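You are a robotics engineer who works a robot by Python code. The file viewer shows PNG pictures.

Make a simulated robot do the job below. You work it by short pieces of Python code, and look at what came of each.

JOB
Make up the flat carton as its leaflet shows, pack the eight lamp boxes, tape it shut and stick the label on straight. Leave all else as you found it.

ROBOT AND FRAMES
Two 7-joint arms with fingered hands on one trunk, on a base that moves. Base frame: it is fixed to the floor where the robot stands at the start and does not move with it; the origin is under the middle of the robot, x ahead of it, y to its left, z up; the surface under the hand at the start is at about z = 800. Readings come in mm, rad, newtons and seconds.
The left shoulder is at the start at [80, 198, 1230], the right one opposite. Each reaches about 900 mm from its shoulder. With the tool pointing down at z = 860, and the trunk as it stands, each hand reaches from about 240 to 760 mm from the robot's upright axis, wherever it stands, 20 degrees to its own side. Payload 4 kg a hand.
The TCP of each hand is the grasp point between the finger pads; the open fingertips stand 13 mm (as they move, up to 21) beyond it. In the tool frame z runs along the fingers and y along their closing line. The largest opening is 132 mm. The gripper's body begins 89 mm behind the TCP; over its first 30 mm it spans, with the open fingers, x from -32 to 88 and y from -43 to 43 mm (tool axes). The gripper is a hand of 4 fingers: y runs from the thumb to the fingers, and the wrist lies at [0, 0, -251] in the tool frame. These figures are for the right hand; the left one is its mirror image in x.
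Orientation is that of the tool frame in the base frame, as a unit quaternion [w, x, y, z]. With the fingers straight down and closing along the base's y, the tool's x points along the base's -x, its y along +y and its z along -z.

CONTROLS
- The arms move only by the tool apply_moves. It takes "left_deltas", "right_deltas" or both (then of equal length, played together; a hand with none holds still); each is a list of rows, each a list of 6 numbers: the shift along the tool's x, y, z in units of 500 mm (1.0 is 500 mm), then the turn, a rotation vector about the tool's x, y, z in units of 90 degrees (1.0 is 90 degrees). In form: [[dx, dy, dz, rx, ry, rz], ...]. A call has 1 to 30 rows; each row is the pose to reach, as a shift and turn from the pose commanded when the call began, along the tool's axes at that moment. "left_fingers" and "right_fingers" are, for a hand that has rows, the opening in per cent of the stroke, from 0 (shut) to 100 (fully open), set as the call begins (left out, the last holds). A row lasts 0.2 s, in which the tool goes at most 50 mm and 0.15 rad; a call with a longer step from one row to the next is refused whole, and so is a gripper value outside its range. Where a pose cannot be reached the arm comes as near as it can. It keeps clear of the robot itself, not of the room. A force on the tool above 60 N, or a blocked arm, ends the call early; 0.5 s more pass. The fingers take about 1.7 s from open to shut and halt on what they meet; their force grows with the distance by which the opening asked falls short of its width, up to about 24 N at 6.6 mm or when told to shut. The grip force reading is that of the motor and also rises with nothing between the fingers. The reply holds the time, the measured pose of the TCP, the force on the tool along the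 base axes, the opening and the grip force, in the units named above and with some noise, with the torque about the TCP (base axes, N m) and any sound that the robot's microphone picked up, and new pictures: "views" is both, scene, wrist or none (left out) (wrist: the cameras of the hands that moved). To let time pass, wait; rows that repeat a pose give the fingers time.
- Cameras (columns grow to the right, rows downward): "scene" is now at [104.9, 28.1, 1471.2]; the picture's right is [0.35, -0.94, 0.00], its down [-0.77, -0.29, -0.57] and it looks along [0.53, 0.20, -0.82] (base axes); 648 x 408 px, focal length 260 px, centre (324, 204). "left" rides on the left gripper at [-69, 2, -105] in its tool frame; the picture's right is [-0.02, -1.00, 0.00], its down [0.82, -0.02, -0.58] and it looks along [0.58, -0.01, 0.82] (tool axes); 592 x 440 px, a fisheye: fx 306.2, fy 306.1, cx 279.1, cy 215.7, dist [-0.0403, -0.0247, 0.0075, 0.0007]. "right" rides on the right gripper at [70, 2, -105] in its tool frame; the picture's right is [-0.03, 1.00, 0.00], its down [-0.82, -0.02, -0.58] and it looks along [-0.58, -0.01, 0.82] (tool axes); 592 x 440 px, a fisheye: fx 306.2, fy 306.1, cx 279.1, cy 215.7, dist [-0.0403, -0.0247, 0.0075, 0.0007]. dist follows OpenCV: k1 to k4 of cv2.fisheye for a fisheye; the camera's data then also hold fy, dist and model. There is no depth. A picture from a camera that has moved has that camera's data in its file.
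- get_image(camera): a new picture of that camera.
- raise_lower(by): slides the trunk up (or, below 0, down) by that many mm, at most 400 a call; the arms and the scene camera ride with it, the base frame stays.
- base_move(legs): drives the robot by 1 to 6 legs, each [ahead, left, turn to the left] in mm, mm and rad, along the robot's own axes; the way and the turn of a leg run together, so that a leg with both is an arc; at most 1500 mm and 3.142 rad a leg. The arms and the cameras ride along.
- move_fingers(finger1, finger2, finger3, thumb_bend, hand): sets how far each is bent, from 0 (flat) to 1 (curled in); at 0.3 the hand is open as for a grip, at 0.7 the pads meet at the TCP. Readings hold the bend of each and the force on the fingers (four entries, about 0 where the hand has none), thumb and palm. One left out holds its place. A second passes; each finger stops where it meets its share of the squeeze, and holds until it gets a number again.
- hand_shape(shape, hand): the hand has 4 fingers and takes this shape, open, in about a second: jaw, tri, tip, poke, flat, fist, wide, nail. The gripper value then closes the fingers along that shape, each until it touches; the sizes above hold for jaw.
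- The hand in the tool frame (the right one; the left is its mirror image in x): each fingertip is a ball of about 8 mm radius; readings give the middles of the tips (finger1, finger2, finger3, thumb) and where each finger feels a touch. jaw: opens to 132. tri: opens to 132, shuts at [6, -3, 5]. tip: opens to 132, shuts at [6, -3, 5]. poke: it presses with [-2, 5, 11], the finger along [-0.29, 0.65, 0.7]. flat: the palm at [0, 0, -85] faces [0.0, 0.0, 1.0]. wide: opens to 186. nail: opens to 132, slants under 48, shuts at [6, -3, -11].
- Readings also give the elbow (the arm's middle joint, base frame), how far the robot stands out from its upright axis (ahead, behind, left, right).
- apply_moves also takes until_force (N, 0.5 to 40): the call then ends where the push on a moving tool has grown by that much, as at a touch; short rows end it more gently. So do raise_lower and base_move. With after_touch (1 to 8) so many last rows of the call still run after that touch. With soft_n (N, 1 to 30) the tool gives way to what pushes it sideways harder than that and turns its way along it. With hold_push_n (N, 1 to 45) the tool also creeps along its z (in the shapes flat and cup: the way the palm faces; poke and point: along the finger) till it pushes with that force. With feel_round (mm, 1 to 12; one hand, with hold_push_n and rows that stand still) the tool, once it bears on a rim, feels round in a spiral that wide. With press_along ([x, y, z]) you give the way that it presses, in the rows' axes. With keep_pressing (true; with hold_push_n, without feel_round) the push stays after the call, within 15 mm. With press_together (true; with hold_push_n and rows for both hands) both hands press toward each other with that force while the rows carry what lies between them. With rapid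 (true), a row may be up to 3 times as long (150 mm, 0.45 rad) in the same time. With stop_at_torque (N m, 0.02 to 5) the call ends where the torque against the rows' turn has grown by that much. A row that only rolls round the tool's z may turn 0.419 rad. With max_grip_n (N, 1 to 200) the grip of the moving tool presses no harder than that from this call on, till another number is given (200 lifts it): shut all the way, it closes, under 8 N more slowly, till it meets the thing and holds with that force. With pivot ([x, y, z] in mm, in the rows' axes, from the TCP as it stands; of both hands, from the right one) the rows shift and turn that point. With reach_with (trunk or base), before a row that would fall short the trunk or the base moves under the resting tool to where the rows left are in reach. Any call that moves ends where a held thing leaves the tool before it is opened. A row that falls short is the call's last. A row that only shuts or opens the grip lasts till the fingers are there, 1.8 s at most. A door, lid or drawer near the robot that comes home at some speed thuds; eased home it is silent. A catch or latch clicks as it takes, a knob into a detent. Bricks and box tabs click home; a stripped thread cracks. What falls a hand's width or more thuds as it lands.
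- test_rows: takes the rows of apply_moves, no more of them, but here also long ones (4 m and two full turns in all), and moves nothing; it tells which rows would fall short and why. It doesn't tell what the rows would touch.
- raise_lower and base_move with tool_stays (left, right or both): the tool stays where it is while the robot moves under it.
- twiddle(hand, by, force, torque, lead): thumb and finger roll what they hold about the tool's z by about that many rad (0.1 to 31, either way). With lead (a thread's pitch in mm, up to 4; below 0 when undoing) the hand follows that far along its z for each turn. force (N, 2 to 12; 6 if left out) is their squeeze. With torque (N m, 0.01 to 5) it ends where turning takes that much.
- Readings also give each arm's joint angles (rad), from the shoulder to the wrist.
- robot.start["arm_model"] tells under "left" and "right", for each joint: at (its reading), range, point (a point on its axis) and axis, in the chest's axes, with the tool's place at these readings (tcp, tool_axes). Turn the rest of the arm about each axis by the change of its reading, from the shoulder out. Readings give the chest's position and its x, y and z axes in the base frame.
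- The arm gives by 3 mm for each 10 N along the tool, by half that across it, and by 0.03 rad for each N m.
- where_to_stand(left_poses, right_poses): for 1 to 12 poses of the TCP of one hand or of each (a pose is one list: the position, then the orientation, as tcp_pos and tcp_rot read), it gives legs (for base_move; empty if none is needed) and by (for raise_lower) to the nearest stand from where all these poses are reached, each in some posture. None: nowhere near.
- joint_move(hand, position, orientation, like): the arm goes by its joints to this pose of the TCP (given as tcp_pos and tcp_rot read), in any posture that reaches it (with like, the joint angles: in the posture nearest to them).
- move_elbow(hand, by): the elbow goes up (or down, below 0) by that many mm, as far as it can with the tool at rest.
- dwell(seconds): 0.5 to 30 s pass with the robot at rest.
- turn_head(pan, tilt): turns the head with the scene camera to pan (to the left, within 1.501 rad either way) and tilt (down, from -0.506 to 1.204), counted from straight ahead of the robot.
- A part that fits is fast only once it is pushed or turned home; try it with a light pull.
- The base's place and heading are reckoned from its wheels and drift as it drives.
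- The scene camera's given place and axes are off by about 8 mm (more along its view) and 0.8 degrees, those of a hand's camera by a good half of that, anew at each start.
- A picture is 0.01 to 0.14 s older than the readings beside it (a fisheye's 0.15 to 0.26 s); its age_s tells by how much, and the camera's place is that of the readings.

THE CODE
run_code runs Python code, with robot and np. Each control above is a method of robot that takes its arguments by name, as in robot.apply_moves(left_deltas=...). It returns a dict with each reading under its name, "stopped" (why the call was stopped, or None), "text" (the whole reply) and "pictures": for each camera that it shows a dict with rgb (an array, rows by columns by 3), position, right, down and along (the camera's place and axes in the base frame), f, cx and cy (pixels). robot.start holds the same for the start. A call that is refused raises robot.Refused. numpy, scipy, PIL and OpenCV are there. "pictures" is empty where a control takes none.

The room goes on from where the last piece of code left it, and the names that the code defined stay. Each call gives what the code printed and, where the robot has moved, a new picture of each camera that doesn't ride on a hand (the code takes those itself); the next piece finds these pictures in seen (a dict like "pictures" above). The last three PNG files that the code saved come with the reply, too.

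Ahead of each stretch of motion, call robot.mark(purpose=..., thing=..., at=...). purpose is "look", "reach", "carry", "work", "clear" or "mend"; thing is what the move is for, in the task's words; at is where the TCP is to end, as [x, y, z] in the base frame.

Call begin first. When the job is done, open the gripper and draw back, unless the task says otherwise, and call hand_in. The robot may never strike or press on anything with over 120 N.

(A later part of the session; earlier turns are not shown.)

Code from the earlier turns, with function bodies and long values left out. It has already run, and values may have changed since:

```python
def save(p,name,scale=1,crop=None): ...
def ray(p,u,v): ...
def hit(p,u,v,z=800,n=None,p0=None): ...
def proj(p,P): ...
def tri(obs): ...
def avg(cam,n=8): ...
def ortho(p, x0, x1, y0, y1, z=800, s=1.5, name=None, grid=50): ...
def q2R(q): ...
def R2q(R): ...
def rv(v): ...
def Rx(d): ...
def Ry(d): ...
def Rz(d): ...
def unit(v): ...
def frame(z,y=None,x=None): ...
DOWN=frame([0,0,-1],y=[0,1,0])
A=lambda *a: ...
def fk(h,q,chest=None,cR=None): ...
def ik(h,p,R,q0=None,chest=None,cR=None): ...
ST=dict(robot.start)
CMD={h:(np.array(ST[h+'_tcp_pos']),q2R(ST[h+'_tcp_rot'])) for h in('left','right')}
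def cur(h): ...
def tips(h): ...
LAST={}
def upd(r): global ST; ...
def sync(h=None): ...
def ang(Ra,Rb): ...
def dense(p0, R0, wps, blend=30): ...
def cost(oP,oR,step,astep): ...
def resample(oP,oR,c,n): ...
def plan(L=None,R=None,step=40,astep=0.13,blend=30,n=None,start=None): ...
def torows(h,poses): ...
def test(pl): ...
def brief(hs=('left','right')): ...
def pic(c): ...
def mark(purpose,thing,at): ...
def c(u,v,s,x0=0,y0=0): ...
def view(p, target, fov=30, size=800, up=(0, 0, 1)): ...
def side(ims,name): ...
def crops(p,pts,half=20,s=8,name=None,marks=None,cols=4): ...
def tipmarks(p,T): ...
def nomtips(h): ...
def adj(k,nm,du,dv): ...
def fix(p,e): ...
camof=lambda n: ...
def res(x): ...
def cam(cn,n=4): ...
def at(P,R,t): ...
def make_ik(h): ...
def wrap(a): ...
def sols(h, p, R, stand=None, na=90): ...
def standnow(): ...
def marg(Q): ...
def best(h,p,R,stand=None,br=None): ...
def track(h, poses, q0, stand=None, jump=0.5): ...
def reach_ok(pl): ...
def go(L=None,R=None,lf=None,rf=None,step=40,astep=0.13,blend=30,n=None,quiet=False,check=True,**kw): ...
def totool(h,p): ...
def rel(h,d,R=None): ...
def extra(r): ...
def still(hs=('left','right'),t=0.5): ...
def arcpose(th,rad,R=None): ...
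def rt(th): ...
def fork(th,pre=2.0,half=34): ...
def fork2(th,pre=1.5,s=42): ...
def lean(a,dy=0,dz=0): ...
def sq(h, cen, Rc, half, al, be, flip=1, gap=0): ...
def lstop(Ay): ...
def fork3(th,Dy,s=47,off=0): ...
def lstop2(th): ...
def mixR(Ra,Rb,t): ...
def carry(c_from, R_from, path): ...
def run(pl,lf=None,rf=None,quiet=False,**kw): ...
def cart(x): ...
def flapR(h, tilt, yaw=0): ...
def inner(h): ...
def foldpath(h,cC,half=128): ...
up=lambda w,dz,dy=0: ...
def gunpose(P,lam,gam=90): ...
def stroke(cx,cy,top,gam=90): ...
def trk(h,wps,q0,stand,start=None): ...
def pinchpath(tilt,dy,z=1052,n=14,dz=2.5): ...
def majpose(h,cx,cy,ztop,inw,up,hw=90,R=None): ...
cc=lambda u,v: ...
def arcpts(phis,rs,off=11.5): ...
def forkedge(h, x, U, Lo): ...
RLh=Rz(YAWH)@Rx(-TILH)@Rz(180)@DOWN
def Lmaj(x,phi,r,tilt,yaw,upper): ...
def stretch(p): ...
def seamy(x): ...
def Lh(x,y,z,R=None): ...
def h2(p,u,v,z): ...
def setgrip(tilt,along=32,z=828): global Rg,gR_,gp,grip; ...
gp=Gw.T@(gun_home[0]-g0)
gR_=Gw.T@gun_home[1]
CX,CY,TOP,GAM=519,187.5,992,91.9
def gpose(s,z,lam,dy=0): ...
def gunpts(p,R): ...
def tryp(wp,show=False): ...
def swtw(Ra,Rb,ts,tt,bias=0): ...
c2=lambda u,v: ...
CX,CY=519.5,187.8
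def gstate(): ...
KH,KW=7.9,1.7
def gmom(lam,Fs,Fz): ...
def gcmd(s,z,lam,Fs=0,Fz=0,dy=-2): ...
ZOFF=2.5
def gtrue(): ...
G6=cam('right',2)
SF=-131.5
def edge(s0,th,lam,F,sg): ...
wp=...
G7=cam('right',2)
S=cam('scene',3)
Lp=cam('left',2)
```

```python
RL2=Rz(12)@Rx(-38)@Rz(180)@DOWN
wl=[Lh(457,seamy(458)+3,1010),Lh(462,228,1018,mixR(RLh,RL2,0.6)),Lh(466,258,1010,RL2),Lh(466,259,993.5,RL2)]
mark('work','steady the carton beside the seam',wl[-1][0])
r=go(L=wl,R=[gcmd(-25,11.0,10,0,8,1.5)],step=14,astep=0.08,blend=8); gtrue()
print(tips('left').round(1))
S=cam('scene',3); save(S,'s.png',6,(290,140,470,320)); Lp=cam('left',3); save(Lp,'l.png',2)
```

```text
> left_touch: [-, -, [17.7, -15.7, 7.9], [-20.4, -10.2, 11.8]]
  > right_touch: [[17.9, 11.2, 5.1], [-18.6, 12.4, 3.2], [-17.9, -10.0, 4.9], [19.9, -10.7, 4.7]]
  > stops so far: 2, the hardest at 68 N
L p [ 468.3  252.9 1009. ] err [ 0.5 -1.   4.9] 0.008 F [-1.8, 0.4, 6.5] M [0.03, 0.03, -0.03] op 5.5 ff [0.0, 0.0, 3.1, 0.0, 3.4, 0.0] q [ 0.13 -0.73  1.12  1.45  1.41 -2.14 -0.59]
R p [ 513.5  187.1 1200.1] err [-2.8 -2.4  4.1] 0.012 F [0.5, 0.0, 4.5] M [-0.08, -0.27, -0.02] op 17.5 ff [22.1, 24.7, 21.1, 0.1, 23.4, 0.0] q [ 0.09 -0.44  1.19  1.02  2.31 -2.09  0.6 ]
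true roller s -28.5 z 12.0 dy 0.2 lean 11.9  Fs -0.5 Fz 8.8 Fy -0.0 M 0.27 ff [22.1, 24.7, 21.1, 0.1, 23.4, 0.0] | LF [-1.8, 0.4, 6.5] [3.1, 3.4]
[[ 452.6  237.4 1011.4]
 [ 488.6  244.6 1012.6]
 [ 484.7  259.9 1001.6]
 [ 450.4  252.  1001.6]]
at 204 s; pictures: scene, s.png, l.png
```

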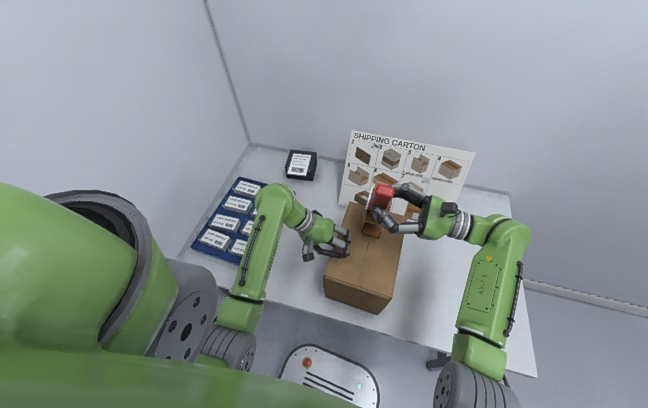

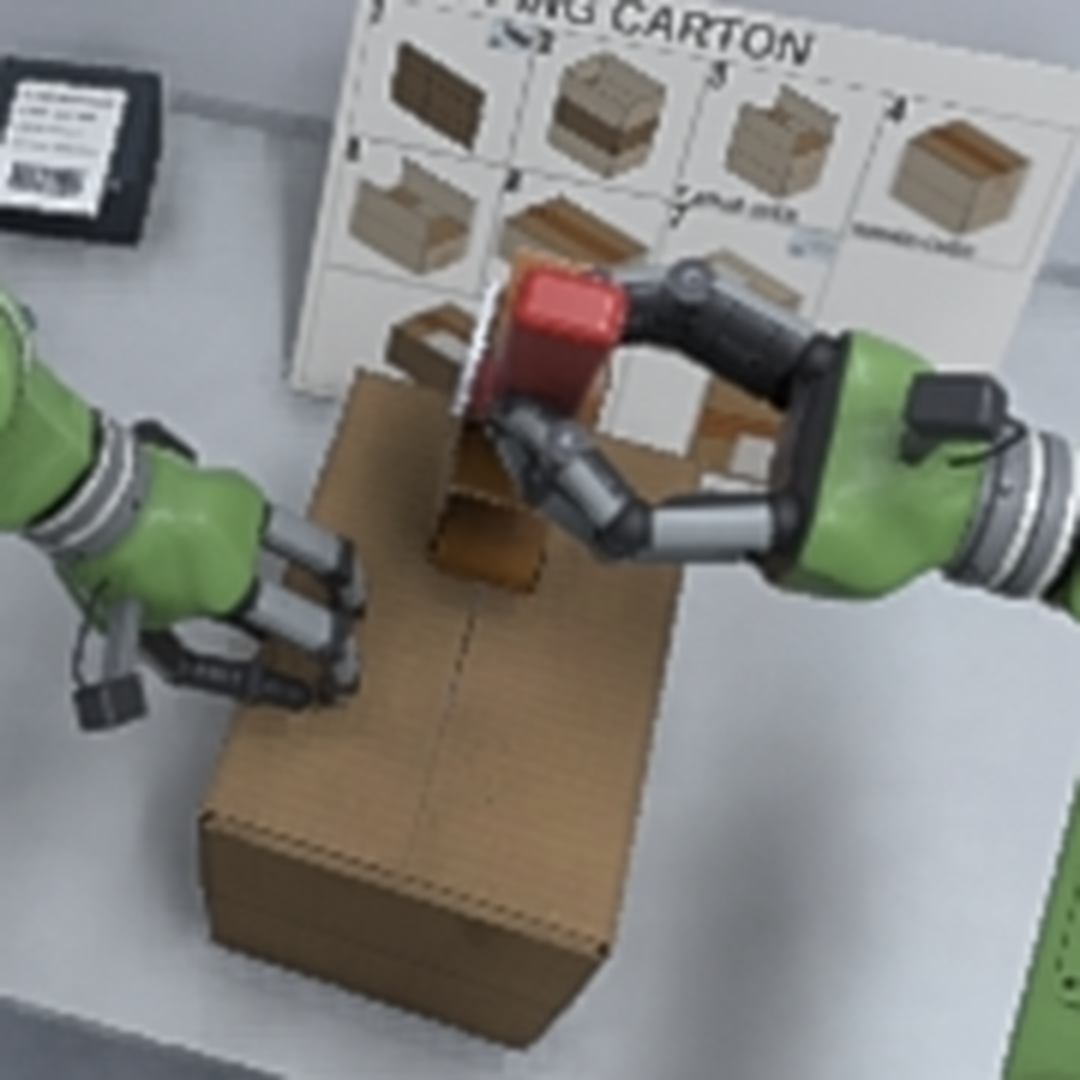

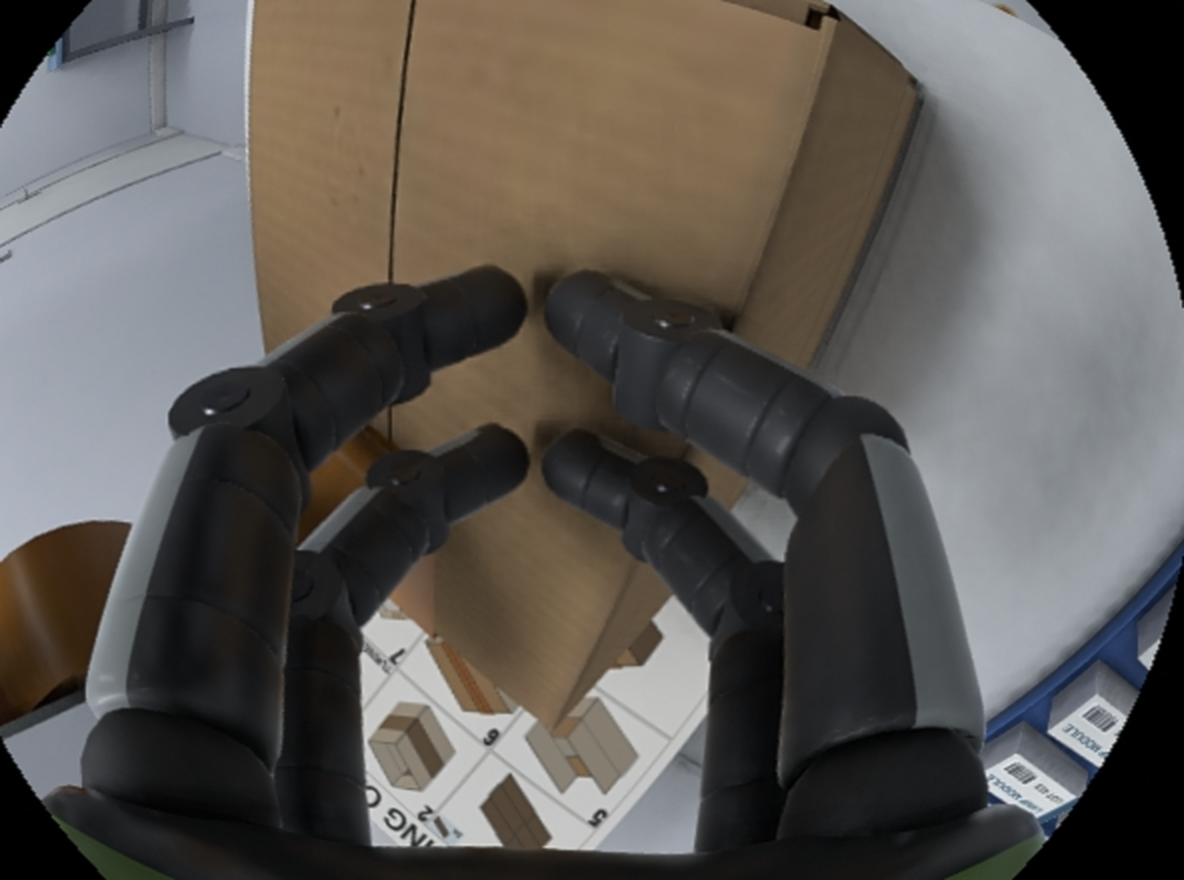

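```python
SN=130
DY=2.5
def edge(s0,th,lam,F,sg,dy=-2):
    t=np.radians(th); n=A(sg*np.cos(t),np.sin(t),0)
    return gcmd(s0+12*n[0],12*n[1],lam,F*n[0],F*n[1],dy)
def rest(lam):
    return [gcmd(40,11.5,16,0,6,DY),gcmd(100,11.5,26,0,6,DY),edge(SN,90,lam-6,6,1,DY),edge(SN,68,lam-4,5,1,DY),edge(SN,45,lam-2,4.5,1,DY),edge(SN,22,lam,4,1,DY),edge(SN,0,lam,4,1,DY),gcmd(SN+12,-60,lam,4,0,DY),gcmd(SN+13,-60,18,4,0,DY)]
q0=np.array(ST['right_joint angles'])
for lam in(36,42):
    pl=plan(R=rest(lam),step=15,astep=0.08,blend=0); ps=pl['right']; m,path=track('right',ps,q0,standnow()); print(lam,len(ps),m)
    if m>-5:
        for (p,R),q in list(zip(ps,path))[::3]: print(p.round(),gunpts(p,R)['hend'].round(),q)
    print(test({'right':ps[:30]}))
print(ST['stands out'],ST['robot x, y, heading'],ST['right_elbow'])
# pictures that show the robot's own trunk
T=A(150,170,1150)
for k in [k for k,v in globals().items() if isinstance(v,dict) and 'rgb' in v and 'position' in v]:
    p=globals()[k]; d=unit(T-np.asarray(p['position']))
    if d@p['along']>0.2 and p['rgb'].shape[0]==440: print(k,np.round(p['position']),round(float(d@p['along']),2),proj(p,T).round())
```

```text
36 27 0.14
[ 501.  189. 1195.] [ 471.  188. 1284.] [ 0.09 -0.41  1.03  1.21  2.3  -2.09  0.65]
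[ 457.  188. 1194.] [ 422.  187. 1281.] [ 0.11 -0.38  0.68  1.63  2.33 -2.1   0.72]
[ 412.  187. 1191.] [ 372.  185. 1276.] [ 0.13 -0.5   0.64  1.8   2.36 -2.14  0.68]
[ 368.  186. 1185.] [ 322.  184. 1267.] [ 0.16 -0.54  0.45  2.03  2.4  -2.18  0.64]
[ 324.  184. 1180.] [ 272.  182. 1258.] [ 0.21 -0.67  0.41  2.14  2.45 -2.26  0.56]
[ 287.  183. 1173.] [ 226.  181. 1244.] [ 0.26 -0.72  0.27  2.28  2.52 -2.36  0.45]
[ 267.  182. 1152.] [ 191.  179. 1208.] [ 0.31 -0.8   0.27  2.24  2.57 -2.45  0.18]
[ 267.  182. 1107.] [ 191.  179. 1163.] [ 0.31 -0.64 -0.01  2.25  2.53 -2.46  0.06]
[ 295.  183. 1108.] [ 229.  181. 1175.] [ 0.25 -0.77  0.4   1.98  2.45 -2.35  0.14]
right hand would fall short: row 13, 14, 15, 16, 17, 18, 19, 20, 21, 22, 23, 24, 25, 26, 27 (row 13: the arm would meet the robot's body; short by 8.0 mm and 0.017 rad; the last pose is in reach with the trunk moved by -100.0 mm; with reach_with the robot looks for a place from which the rows are in reach)
42 30 0.08
[ 501.  189. 1195.] [ 471.  188. 1284.] [ 0.09 -0.41  1.03  1.21  2.3  -2.09  0.65]
[ 457.  188. 1194.] [ 422.  187. 1281.] [ 0.11 -0.38  0.68  1.63  2.33 -2.1   0.72]
[ 413.  187. 1191.] [ 373.  185. 1276.] [ 0.13 -0.5   0.64  1.8   2.36 -2.14  0.68]
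[ 369.  186. 1185.] [ 323.  184. 1267.] [ 0.16 -0.54  0.46  2.02  2.4  -2.18  0.64]
[ 325.  184. 1178.] [ 273.  182. 1256.] [ 0.21 -0.65  0.39  2.15  2.45 -2.25  0.55]
[ 282.  183. 1166.] [ 222.  180. 1238.] [ 0.27 -0.82  0.41  2.18  2.52 -2.38  0.42]
[ 258.  182. 1153.] [ 183.  179. 1210.] [ 0.33 -0.78  0.18  2.31  2.61 -2.5   0.23]
[ 250.  182. 1118.] [ 169.  179. 1166.] [ 0.36 -0.71  0.02  2.29  2.61 -2.56  0.04]
[ 257.  182. 1086.] [ 178.  179. 1137.] [ 0.34 -0.81  0.27  2.03  2.53 -2.51 -0.08]
[ 296.  183. 1107.] [ 230.  181. 1174.] [ 0.25 -0.76  0.38  1.98  2.44 -2.34  0.14]
right hand would fall short: row 13, 14, 15, 16, 17, 18, 19, 20, 21, 22, 23, 24, 25, 26, 27, 28, 29, 30 (row 13: the arm would meet the robot's body; short by 8.0 mm and 0.017 rad; the last pose is in reach with the trunk moved by -100.0 mm; with reach_with the robot looks for a place from which the rows are in reach)
[515.0, 275.0, 296.0, 285.0] [72.1, 167.8, -0.003] [218.1, -36.4, 1173.4]
L1 [ 449.  374. 1173.] 0.53 [465. 439.]
L2 [ 448.  374. 1172.] 0.53 [466. 439.]
L3 [ 563.  433. 1025.] 0.51 [470. 443.]
L4 [ 563.  433. 1026.] 0.51 [470. 442.]
T4 [  68.    1. -111.] 0.77 [321.  11.]
L5 [ 562.  431. 1025.] 0.51 [470. 443.]
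T6 [  68.    0. -113.] 0.77 [321.  12.]
G4 [ 713.   81. 1301.] 0.31 [-67. 261.]
G5 [ 694.   80. 1200.] 0.22 [-92. 206.]
G6 [ 707.   79. 1198.] 0.27 [-78. 236.]
G7 [ 495.   73. 1267.] 0.25 [-81. 165.]
at 204 s; pictures: scene
```

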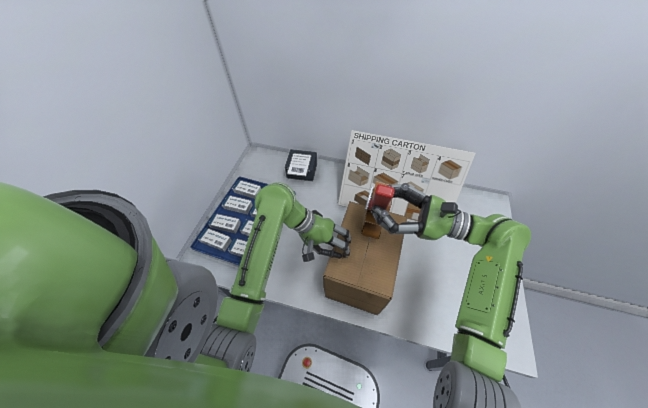

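```python
st=list(standnow()); st[0]-=140
pl=plan(R=rest(40),step=15,astep=0.08,blend=0); ps=pl['right']
print(best('right',*CMD['right'],stand=tuple(st)),best('left',*CMD['left'],stand=tuple(st)))
q1=best('right',*CMD['right'],stand=tuple(st),br=-1)[1]
print(track('right',ps,q1,tuple(st))[0])
mark('work','make room to roll the tape over the near edge',CMD['right'][0])
r=upd(robot.base_move(legs=[[-140,0,0]],tool_stays='both')); print(r['text'][:1500]); brief(); gtrue()
S=cam('scene',3); save(S,'s.png',6,(280,110,460,290))
```

```text
{1: (0.62, array([ 0.06,  0.47,  0.23,  1.08, -2.25,  2.05,  2.36])), -1: (0.6, array([ 0.06,  0.3 ,  0.7 ,  0.66,  2.26, -2.05,  0.48]))} {1: (-0.11, array([ 0.09, -0.23,  1.68, -0.  , -2.98,  1.67,  1.08])), -1: (0.78, array([ 0.09, -0.11,  0.88,  1.04,  1.37, -2.08, -0.62]))}
0.48
time_s: 207.5
left_tcp_pos: [473.4, 251.3, 1011.2]
left_tcp_rot: [0.323, 0.941, 0.097, 0.038]
left_contact_force: [0.0, -1.3, 11.3]
left_moment: [0.01, 0.08, 0.03]
left_opening: 4.3
left_grasp_force: 0.0
left_shape: jaw
left_bend: [0.68, 0.68, 0.68, 0.69]
left_finger forces: [0.0, 0.0, 4.3, 0.0, 7.4, 0.0]
left_fingertips: [[-18.6, 10.9, 5.3], [18.1, 12.0, 4.9], [18.4, -11.3, 5.8], [-18.1, -10.6, 4.4]]
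left_touch: [-, -, [16.7, -17.2, 10.5], [-20.6, -12.2, 13.5]]
left_joint angles: [0.086, -0.145, 0.977, 0.979, 1.356, -2.066, -0.63]
left_elbow: [133.9, 379.0, 1175.8]
right_tcp_pos: [514.8, 186.4, 1200.2]
right_tcp_rot: [-0.424, 0.407, 0.579, 0.565]
right_contact_force: [0.9, 0.2, 5.1]
right_moment: [-0.03, -0.25, 0.03]
right_opening: 17.6
right_grasp_force: 23.5
right_shape: jaw
right_bend: [0.66, 0.65, 0.67, 0.65]
right_finger forces: [22.7, 24.9, 20.3, 0.0, 24.9, 0.0]
right_fingertips: [[17.7, 14.9, 4.0], [-18.4, 17.0, 4.6], [-17.8, -14.5, 4.2], [17.8, -17.0, 5.1]]
right_touch: [[18.2, 10.4, 3.9], [-18.5, 12.2, 3.6], [-17.7, -10.4, 4.1], [19.0, -11.2, 4.6]]
right_joint angles: [0.066, 0.255, 0.829, 0.557, 2.269, -2.058, 0.449]
right_elbow: [215.1, -42.7, 1218.5]
trunk travel left (down, up): [-835.0, 5.0]
robot x, y, heading: [-70.7, 172.1, -0.006]
stands out: [656.0, 275.0, 295.0, 285.0]
chest position: [-69.6, 169.1, 1424.4]
chest axes: [[1.0, -0.0032, -0.0008], [0.0032, 1.0, 0.0002], [0.0008, -0.0002, 1.0]]
head pan, tilt: [0.356, 0.962]
stops so far: 2, the hardest at 68
L p [ 473.4  251.3 1011.2] err [ 5.6 -2.6  7.1] 0.009 F [0.0, -1.3, 11.3] M [0.01, 0.08, 0.03] op 4.3 ff [0.0, 0.0, 4.3, 0.0, 7.4, 0.0] q [ 0.09 -0.14  0.98  0.98  1.36 -2.07 -0.63]
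R p [ 514.8  186.4 1200.2] err [-1.5 -3.1  4.2] 0.015 F [0.9, 0.2, 5.1] M [-0.03, -0.25, 0.03] op 17.6 ff [22.7, 24.9, 20.3, 0.0, 24.9, 0.0] q [ 0.07  0.26  0.83  0.56  2.27 -2.06  0.45]
true roller s -29.9 z 12.1 dy -0.4 lean 11.9  Fs -0.9 Fz 9.4 Fy 0.2 M 0.25 ff [22.7, 24.9, 20.3, 0.0, 24.9, 0.0] | LF [0.0, -1.3, 11.3] [4.3, 7.4]
at 208 s; pictures: scene, s.png
```

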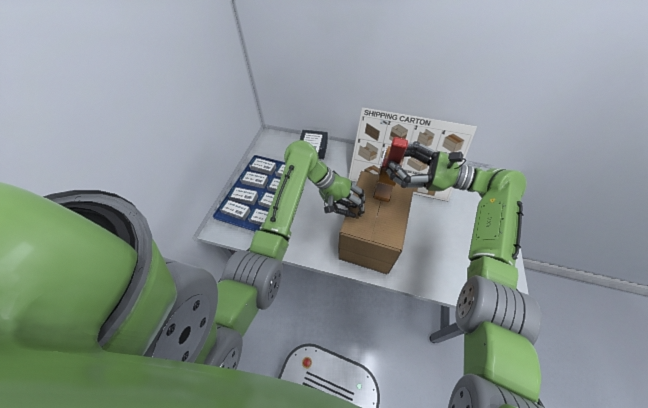

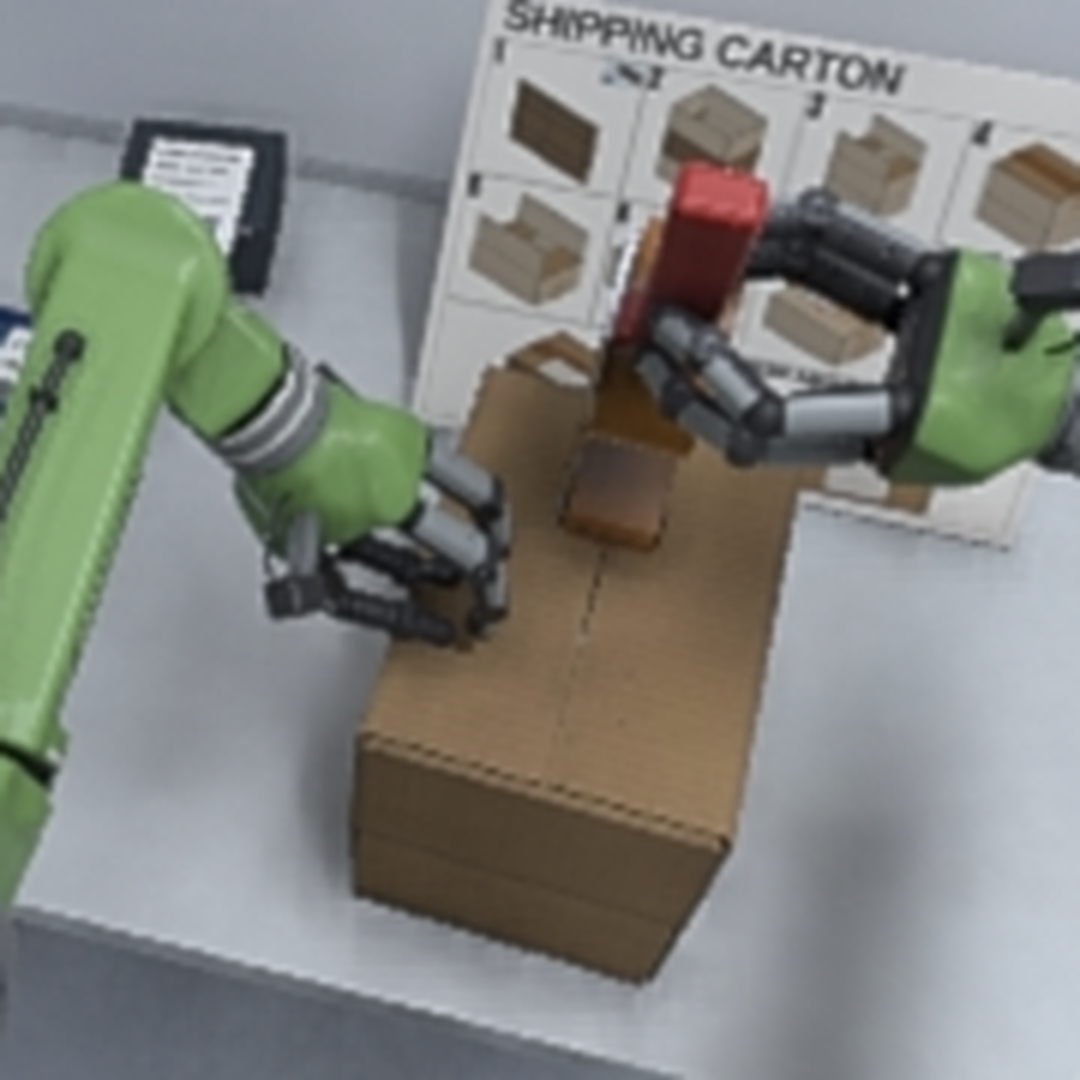

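```python
c3=lambda u,v: c(u,v,6,280,110)
for nm,uv in [('FL',(490,365)),('NL',(358,735)),('NR',(735,841)),('seam',(601,560)),('seam',(585,630)),('seamN',(553,780)),('rollL',(562,525)),('rollR',(657,548))]:
    print(nm,hit(S,*c3(*uv),z=992 if 'roll' not in nm else 997).round(1))
print('mid crease',hit(S,*c3(510,875),n=A(1,0,0),p0=A(390,0,0)).round(1))
print(test({'right':plan(R=rest(40),step=15,astep=0.08,blend=0)['right']}))
```

```text
FL [647.8 282.9 992. ]
NL [388.4 276.9 992. ]
NR [397.3  91.2 992. ]
seam [534.4 189.2 992. ]
seam [488.1 186.5 992. ]
seamN [398.3 180.2 992. ]
rollL [545.7 214.3 997. ]
rollR [548.8 163.1 997. ]
mid crease [390.  186.  891.7]
every row is in reach
at 208 s; pictures: scene
```

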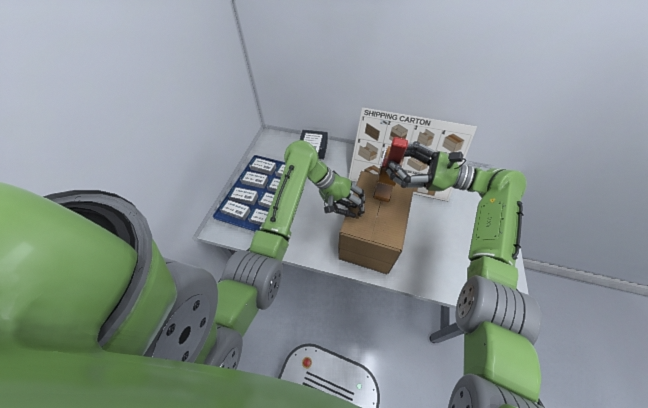

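```python
SN=128; DY=1.0
w=rest(42)
mark('work','roll the tape along the bottom seam and down the near end wall',w[-2][0])
r=go(R=w[:2],L=[rel('left',A(0,0,-1.5))],step=14,astep=0.05,blend=0); gtrue()
if not r.get('short'):
    r=go(R=w[2:-1],step=8,astep=0.05,blend=0); gtrue()
S=cam('scene',3); save(S,'s.png',6,(280,130,460,310)); G7=cam('right',2); save(G7,'r.png',2); Lp=cam('left',3); save(Lp,'l.png',2)
```

```text
> left_touch: [-, -, [17.7, -15.3, 10.8], [-19.2, -11.9, 13.6]]
  > right_touch: [[17.7, 10.5, 4.0], [-18.7, 12.5, 4.1], [-18.0, -8.9, 3.6], [18.7, -10.6, 5.5]]
  > heard: rip, rip
  > stops so far: 2, the hardest at 68 N
L p [ 472.7  251.7 1013.3] err [ 4.9 -2.2 10.7] 0.007 F [-1.0, -0.1, 3.7] M [0.0, 0.07, 0.03] op 5.1 ff [0.0, 0.0, 0.3, 0.0, 3.1, 0.0] q [ 0.09 -0.14  0.98  0.97  1.36 -2.07 -0.63]
R p [ 336.2  179.  1182.8] err [-1.9 -4.1  1.3] 0.025 F [0.2, 0.8, 2.6] M [-0.01, -0.32, -0.03] op 17.7 ff [21.9, 25.2, 20.2, 0.0, 25.3, 0.0] q [ 0.13 -0.57  1.14  1.19  2.34 -2.14  0.36]
true roller s 98.3 z 10.8 dy -2.2 lean 27.2  Fs -0.2 Fz 6.9 Fy 0.8 M 0.32 ff [21.9, 25.2, 20.2, 0.0, 25.3, 0.0] | LF [-1.0, -0.1, 3.7] [0.3, 3.1]
  > left_touch: [-, -, -, [-21.5, -13.0, 14.6]]
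  > right_touch: [[17.8, 10.8, 4.2], [-19.1, 13.8, 4.7], [-17.1, -9.1, 3.9], [19.5, -10.6, 4.8]]
  > heard: rip
  > stops so far: 3, the hardest at 68 N
  > stopped in row 7 (right hand): the arm was blocked (arm near the robot's body); the commanded pose is now the measured one
STOPPED
R p [ 297.2  179.  1173. ] err [0. 0. 0.] 0.000 F [-0.6, 1.2, 1.5] M [-0.01, -0.22, 0.02] op 17.9 ff [22.1, 23.8, 20.1, 0.0, 25.1, 0.1] q [ 0.14 -0.69  1.09  1.35  2.36 -2.17  0.26]
true roller s 120.1 z 10.2 dy -1.1 lean 32.8  Fs 0.6 Fz 5.8 Fy 1.2 M 0.22 ff [22.1, 23.8, 20.1, 0.0, 25.1, 0.1] | LF [-0.8, 0.0, 3.0] [0.1, 2.1]
at 213 s; pictures: scene, s.png, r.png, l.png
```

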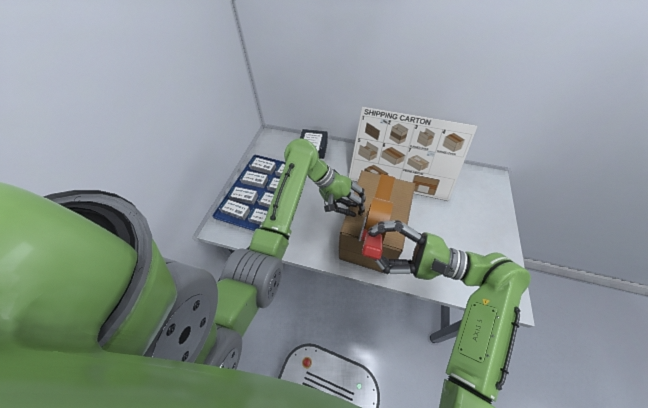

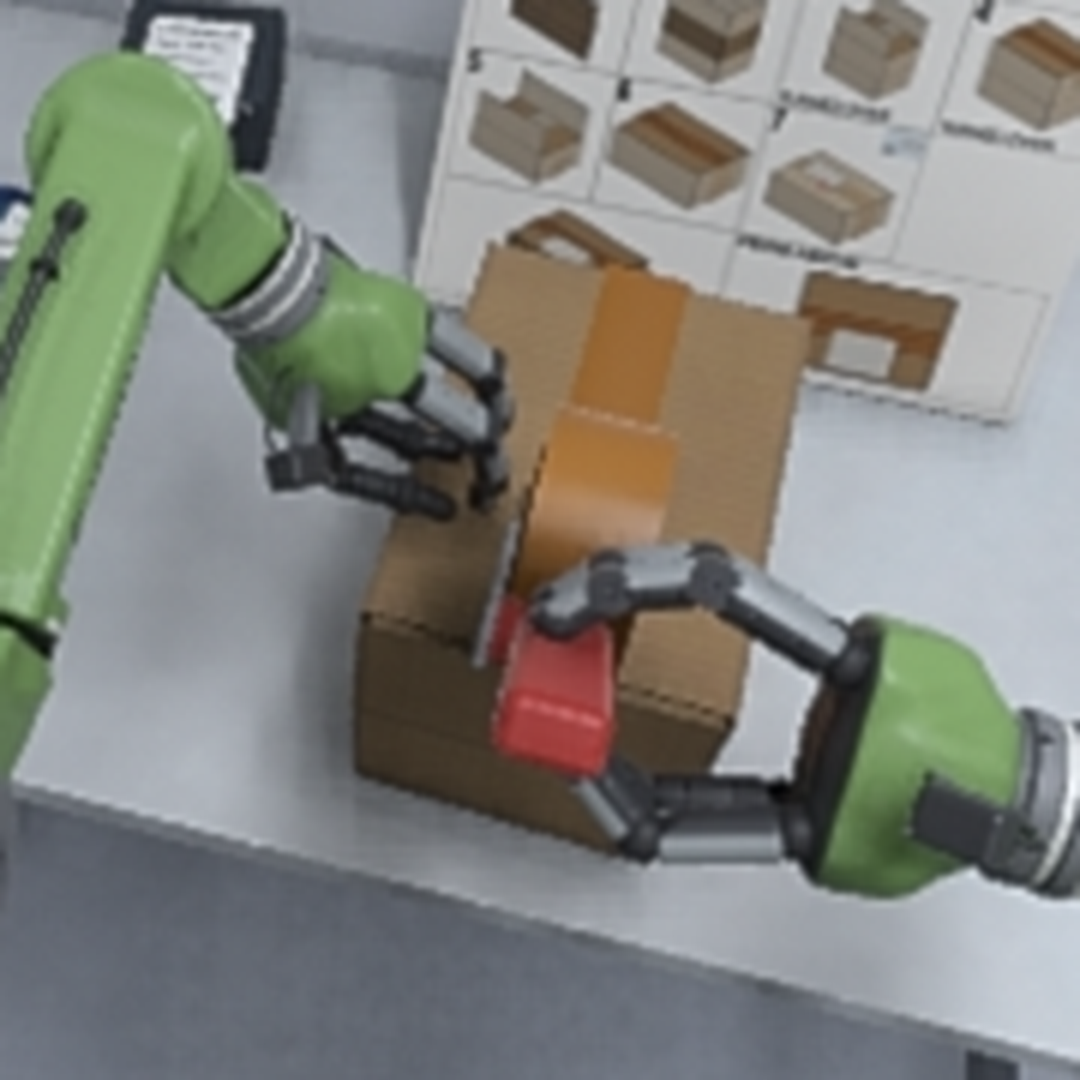

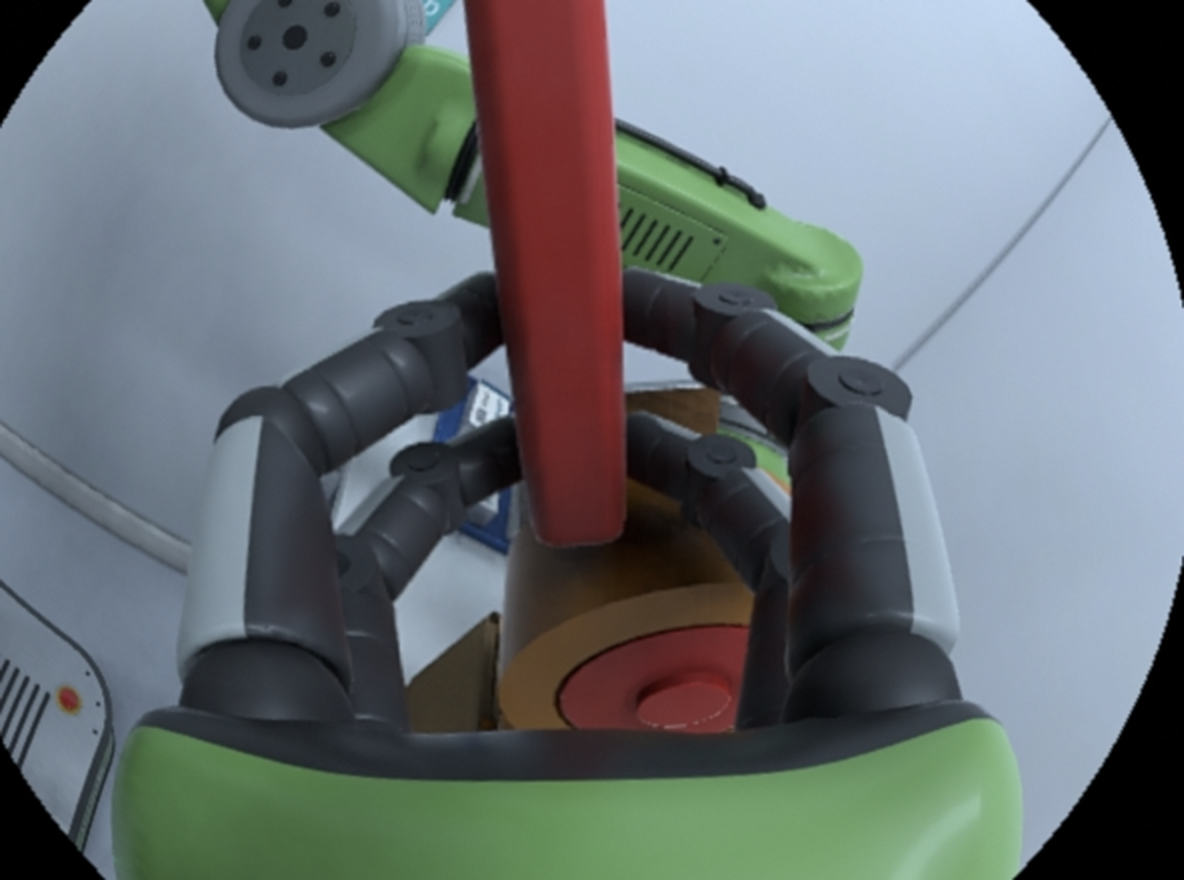

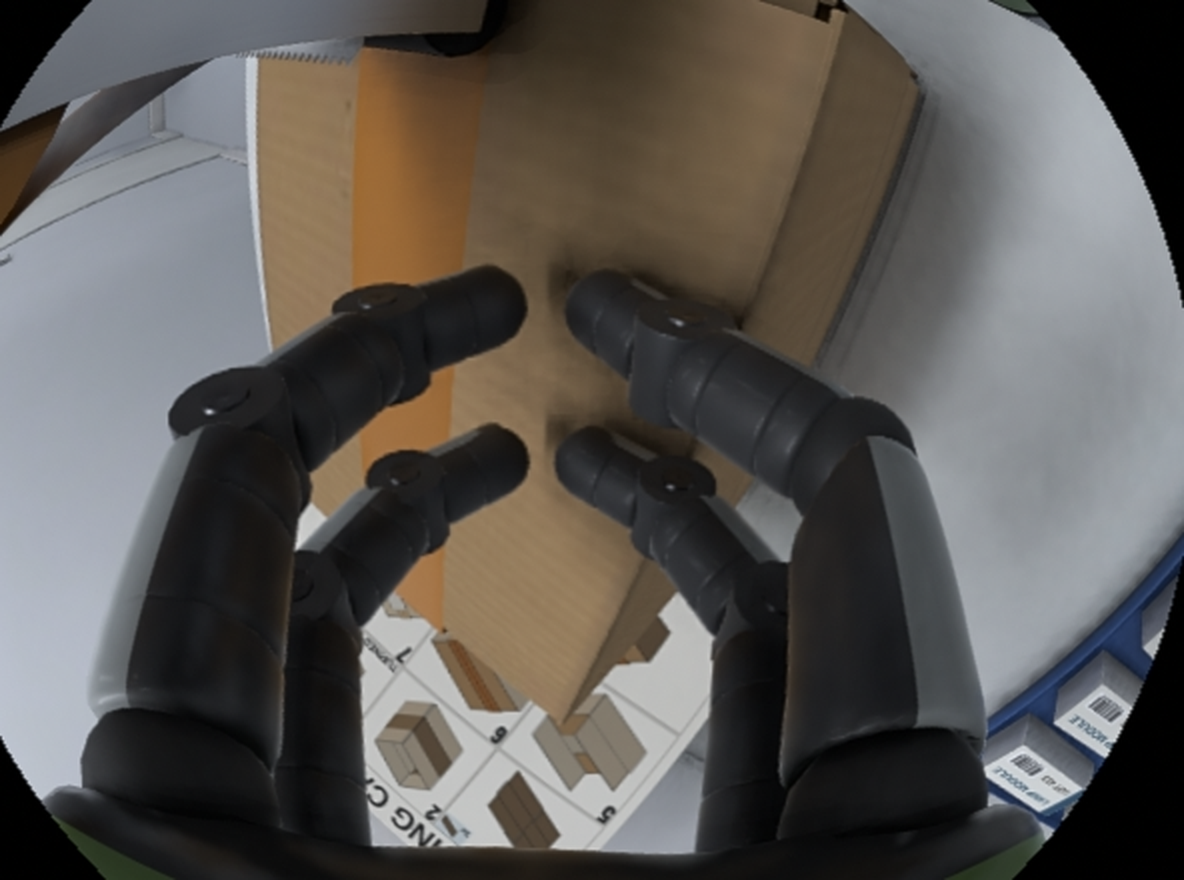

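```python
print(ST['right_elbow'],ST['chest position'],ST['right_joint angles']); print(LAST['r']['text'][-900:])
Q=sols('right',*cur('right'),standnow()); Q=Q[(Q[:,5]<0)&(marg(Q)>0)]; print(Q.round(2))
```

```text
[3.0, -30.0, 1152.1] [-69.7, 169.7, 1422.7] [0.145, -0.689, 1.093, 1.353, 2.363, -2.175, 0.265]
ight_bend: [0.66, 0.65, 0.67, 0.65]
right_finger forces: [22.1, 23.8, 20.1, 0.0, 25.1, 0.1]
right_fingertips: [[17.1, 15.0, 5.3], [-18.0, 17.5, 5.6], [-17.8, -14.5, 4.2], [17.8, -17.0, 5.1]]
right_touch: [[17.8, 10.8, 4.2], [-19.1, 13.8, 4.7], [-17.1, -9.1, 3.9], [19.5, -10.6, 4.8]]
right_joint angles: [0.145, -0.689, 1.093, 1.353, 2.363, -2.175, 0.265]
right_elbow: [3.0, -30.0, 1152.1]
right joints allow a turn about the tool's z of: [0.0, -3.316]
trunk travel left (down, up): [-832.0, 8.0]
robot x, y, heading: [-70.5, 172.1, -0.006]
stands out: [577.0, 275.0, 295.0, 295.0]
chest position: [-69.7, 169.7, 1422.7]
chest axes: [[1.0, -0.0032, -0.0012], [0.0032, 1.0, 0.0], [0.0012, 0.0, 1.0]]
head pan, tilt: [0.356, 0.962]
heard: rip
stops so far: 3, the hardest at 68 N
stopped in row 7 (right hand): the arm was blocked (arm near the robot's body); the commanded pose is now the measured one
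[[ 0.14 -0.95  1.62  0.88  2.33 -2.18  0.06]
 [ 0.14 -0.91  1.53  0.97  2.33 -2.18  0.1 ]
 [ 0.14 -0.87  1.44  1.05  2.34 -2.18  0.14]
 [ 0.14 -0.82  1.35  1.13  2.35 -2.18  0.17]
 [ 0.14 -0.77  1.25  1.22  2.35 -2.18  0.21]
 [ 0.14 -0.71  1.15  1.3   2.36 -2.17  0.25]
 [ 0.14 -0.65  1.04  1.39  2.36 -2.17  0.28]
 [ 0.14 -0.59  0.92  1.48  2.37 -2.17  0.32]
 [ 0.14 -0.52  0.79  1.58  2.37 -2.17  0.36]
 [ 0.14 -0.43  0.64  1.68  2.38 -2.17  0.39]
 [ 0.14 -0.34  0.47  1.79  2.38 -2.16  0.43]
 [ 0.14 -0.21  0.23  1.94  2.39 -2.16  0.46]]
at 213 s; pictures: none, as the robot has not moved
```

```python
def qat(h,p,R,stand,j3=1.1):
    Q=sols(h,p,R,stand); Q=Q[(Q[:,5]<0)&(marg(Q)>0)] if len(Q) else Q
    if len(Q)==0: return None
    return Q[np.abs(Q[:,2]-j3).argmin()].round(2), round(float(marg(Q).max()),2)
st0=standnow()
for dx,dy,dz in[(0,0,0),(-100,0,0),(-130,0,0),(-100,0,-60),(-130,0,-80),(-100,50,-60),(0,0,-100)]:
    st=(st0[0]+dx,st0[1]+dy,st0[2],st0[3]+dz); print(dx,dy,dz)
    for p,R in[w[6],w[7]]: print('   R',qat('right',p,R,st))
    print('   L',qat('left',*cur('left'),st))
```

```text
0 0 0
   R (array([ 0.17, -0.88,  1.12,  1.38,  2.36, -2.2 , -0.18]), 0.47)
   R (array([ 0.17, -0.83,  1.1 ,  1.17,  2.32, -2.2 , -0.37]), 0.51)
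   L (array([ 0.08, -0.17,  1.09,  0.85,  1.33, -2.03, -0.67]), 0.75)
-100 0 0
   R (array([ 0.12, -0.51,  1.14,  1.  ,  2.31, -2.13, -0.23]), 0.54)
   R (array([ 0.12, -0.45,  1.08,  0.81,  2.28, -2.12, -0.42]), 0.58)
   L (array([ 0.07,  0.37,  1.05,  0.07,  1.17, -1.69, -1.01]), 0.79)
-130 0 0
   R (array([ 0.11, -0.37,  1.07,  0.92,  2.3 , -2.11, -0.24]), 0.56)
   R (array([ 0.11, -0.33,  1.1 ,  0.64,  2.27, -2.11, -0.46]), 0.59)
   L (array([ 0.07,  0.58,  0.8 ,  0.06,  1.16, -1.64, -1.04]), 0.67)
-100 0 -60
   R (array([ 0.12, -0.46,  1.05,  1.26,  2.34, -2.12, -0.01]), 0.53)
   R (array([ 0.12, -0.51,  1.14,  1.  ,  2.31, -2.13, -0.23]), 0.54)
   L (array([ 0.07,  0.33,  1.12,  0.22,  1.26, -1.89, -0.8 ]), 0.72)
-130 0 -80
   R (array([ 0.11, -0.34,  1.06,  1.17,  2.33, -2.1 ,  0.02]), 0.53)
   R (array([ 0.11, -0.4 ,  1.15,  0.91,  2.3 , -2.11, -0.2 ]), 0.55)
   L (array([ 0.07,  0.54,  1.  ,  0.09,  1.24, -1.84, -0.84]), 0.72)
-100 50 -60
   R (array([ 0.26, -0.47,  1.14,  1.14,  2.51, -2.34,  0.1 ]), 0.36)
   R (array([ 0.26, -0.46,  1.12,  0.97,  2.46, -2.36, -0.08]), 0.41)
   L (array([-0.02,  0.32,  1.13,  0.22,  1.21, -1.81, -0.76]), 0.8)
0 0 -100
   R (array([ 0.17, -0.84,  1.13,  1.67,  2.41, -2.18,  0.14]), 0.44)
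   R (array([ 0.17, -0.84,  1.07,  1.55,  2.38, -2.2 , -0.04]), 0.46)
   L (array([ 0.08, -0.08,  1.09,  1.06,  1.61, -2.41, -0.24]), 0.47)
at 213 s; pictures: none, as the robot has not moved
```

```python
mark('mend','make room to roll the tape over the near edge',cur('right')[0])
r=upd(robot.base_move(legs=[[-120,0,0]],tool_stays='both')); print(r['stopped']); sync(); brief(); gtrue()
mark('work','steady the carton beside the seam',cur('left')[0]-A(0,0,6))
r=go(L=[rel('left',A(0,0,-6))],step=4); gtrue()
S=cam('scene',3); save(S,'s.png',6,(300,100,480,280))
```

```text
None
L p [ 475.1  253.1 1011.5] err [0. 0. 0.] 0.000 F [-0.3, 0.8, 3.1] M [-0.02, 0.04, 0.01] op 6.2 ff [0.1, 0.0, 0.1, 0.0, 2.1, 0.0] q [ 0.07  0.48  0.61  0.55  1.24 -1.85 -0.83]
R p [ 298.7  180.1 1173.7] err [0. 0. 0.] 0.000 F [0.0, -1.4, 0.6] M [-0.02, -0.21, -0.01] op 17.9 ff [22.0, 23.9, 20.3, 0.1, 25.0, 0.0] q [ 0.1  -0.19  0.95  0.97  2.31 -2.11  0.2 ]
true roller s 119.4 z 10.4 dy 0.6 lean 32.5  Fs 0.0 Fz 4.9 Fy -1.4 M 0.21 ff [22.0, 23.9, 20.3, 0.1, 25.0, 0.0] | LF [-0.3, 0.8, 3.1] [0.1, 2.1]
  > left_touch: [-, -, [17.6, -12.9, 9.9], [-20.6, -9.0, 13.9]]
  > right_touch: [[17.4, 11.0, 4.9], [-18.8, 11.9, 4.6], [-19.1, -10.0, 4.1], [18.8, -11.2, 5.3]]
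  > stops so far: 3, the hardest at 68 N
L p [ 475.   254.6 1009.8] err [-0.1  1.5  4.3] 0.003 F [-1.9, 0.3, 6.8] M [-0.02, 0.08, -0.02] op 3.7 ff [0.0, 0.0, 1.3, 0.1, 5.3, 0.0] q [ 0.07  0.48  0.6   0.55  1.24 -1.85 -0.84]
true roller s 120.2 z 10.4 dy 0.1 lean 32.3  Fs 0.3 Fz 4.1 Fy -0.9 M 0.14 ff [22.5, 22.6, 21.1, 0.0, 24.4, 0.0] | LF [-1.9, 0.3, 6.8] [1.3, 5.3]
at 217 s; pictures: scene, s.png
```

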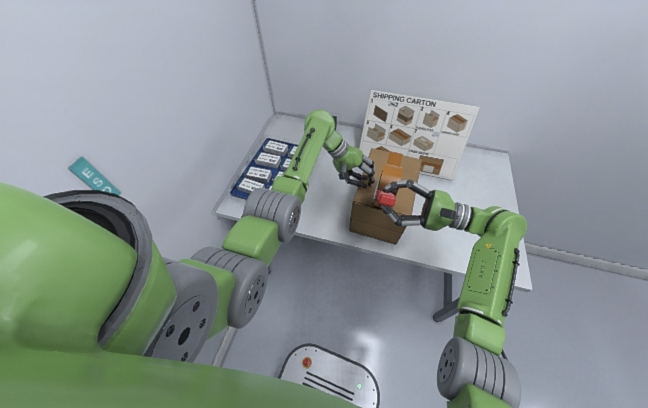

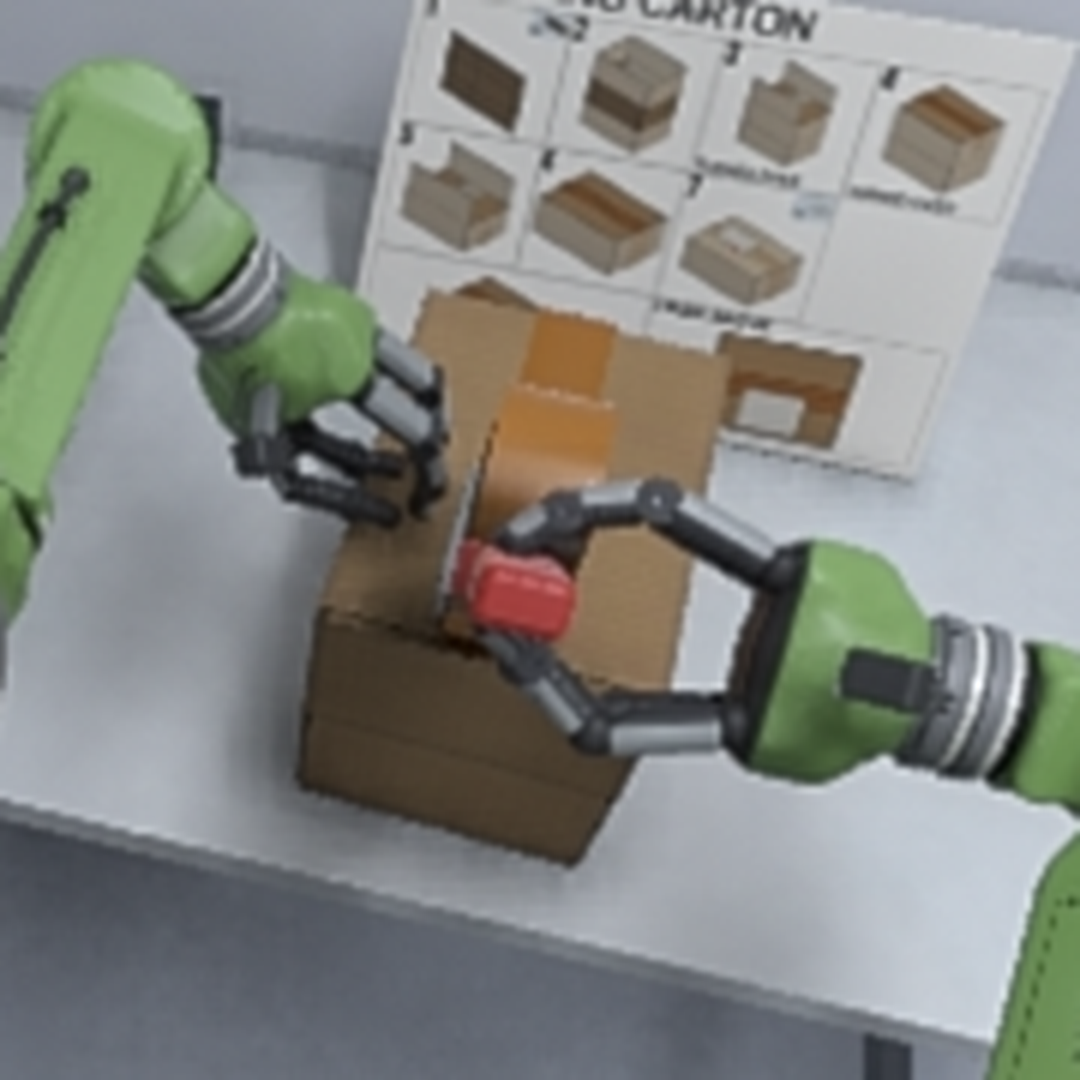

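```python
DY=1.5
w=rest(42)
mark('work','roll the tape over the near edge and down the end wall',w[-2][0])
r=go(L=[rel('left',A(0,0,-4))],step=4,quiet=True)
r=go(R=w[2:-1],step=7,astep=0.05,blend=0); gtrue()
S=cam('scene',3); save(S,'s.png',6,(300,120,480,300)); G7=cam('right',2); save(G7,'r.png',2); Lp=cam('left',3); save(Lp,'l.png',2)
```

```text
> left_touch: [-, -, [15.9, -15.8, 11.4], [-21.8, -12.7, 14.5]]
  > right_touch: [[16.6, 9.1, 4.0], [-18.9, 17.4, 4.3], [-17.4, -4.5, 3.9], [17.3, -14.6, 6.1]]
  > heard: rip, rip
  > stops so far: 3, the hardest at 68 N
R p [ 251.6  180.8 1085.7] err [-0.4  0.1  3.9] 0.061 F [-1.3, 0.8, 6.6] M [0.08, -1.54, -0.03] op 17.9 ff [19.6, 35.3, 16.0, 0.1, 32.8, 0.0] q [ 0.11 -0.28  0.78  1.03  2.29 -2.11 -0.39]
true roller s 88.8 z 6.9 dy 1.4 lean 66.0  Fs 1.3 Fz 10.9 Fy 0.8 M 1.54 ff [19.6, 35.3, 16.0, 0.1, 32.8, 0.0] | LF [-1.7, -0.6, 16.4] [5.8, 9.6]
at 221 s; pictures: scene, s.png, r.png, l.png
```

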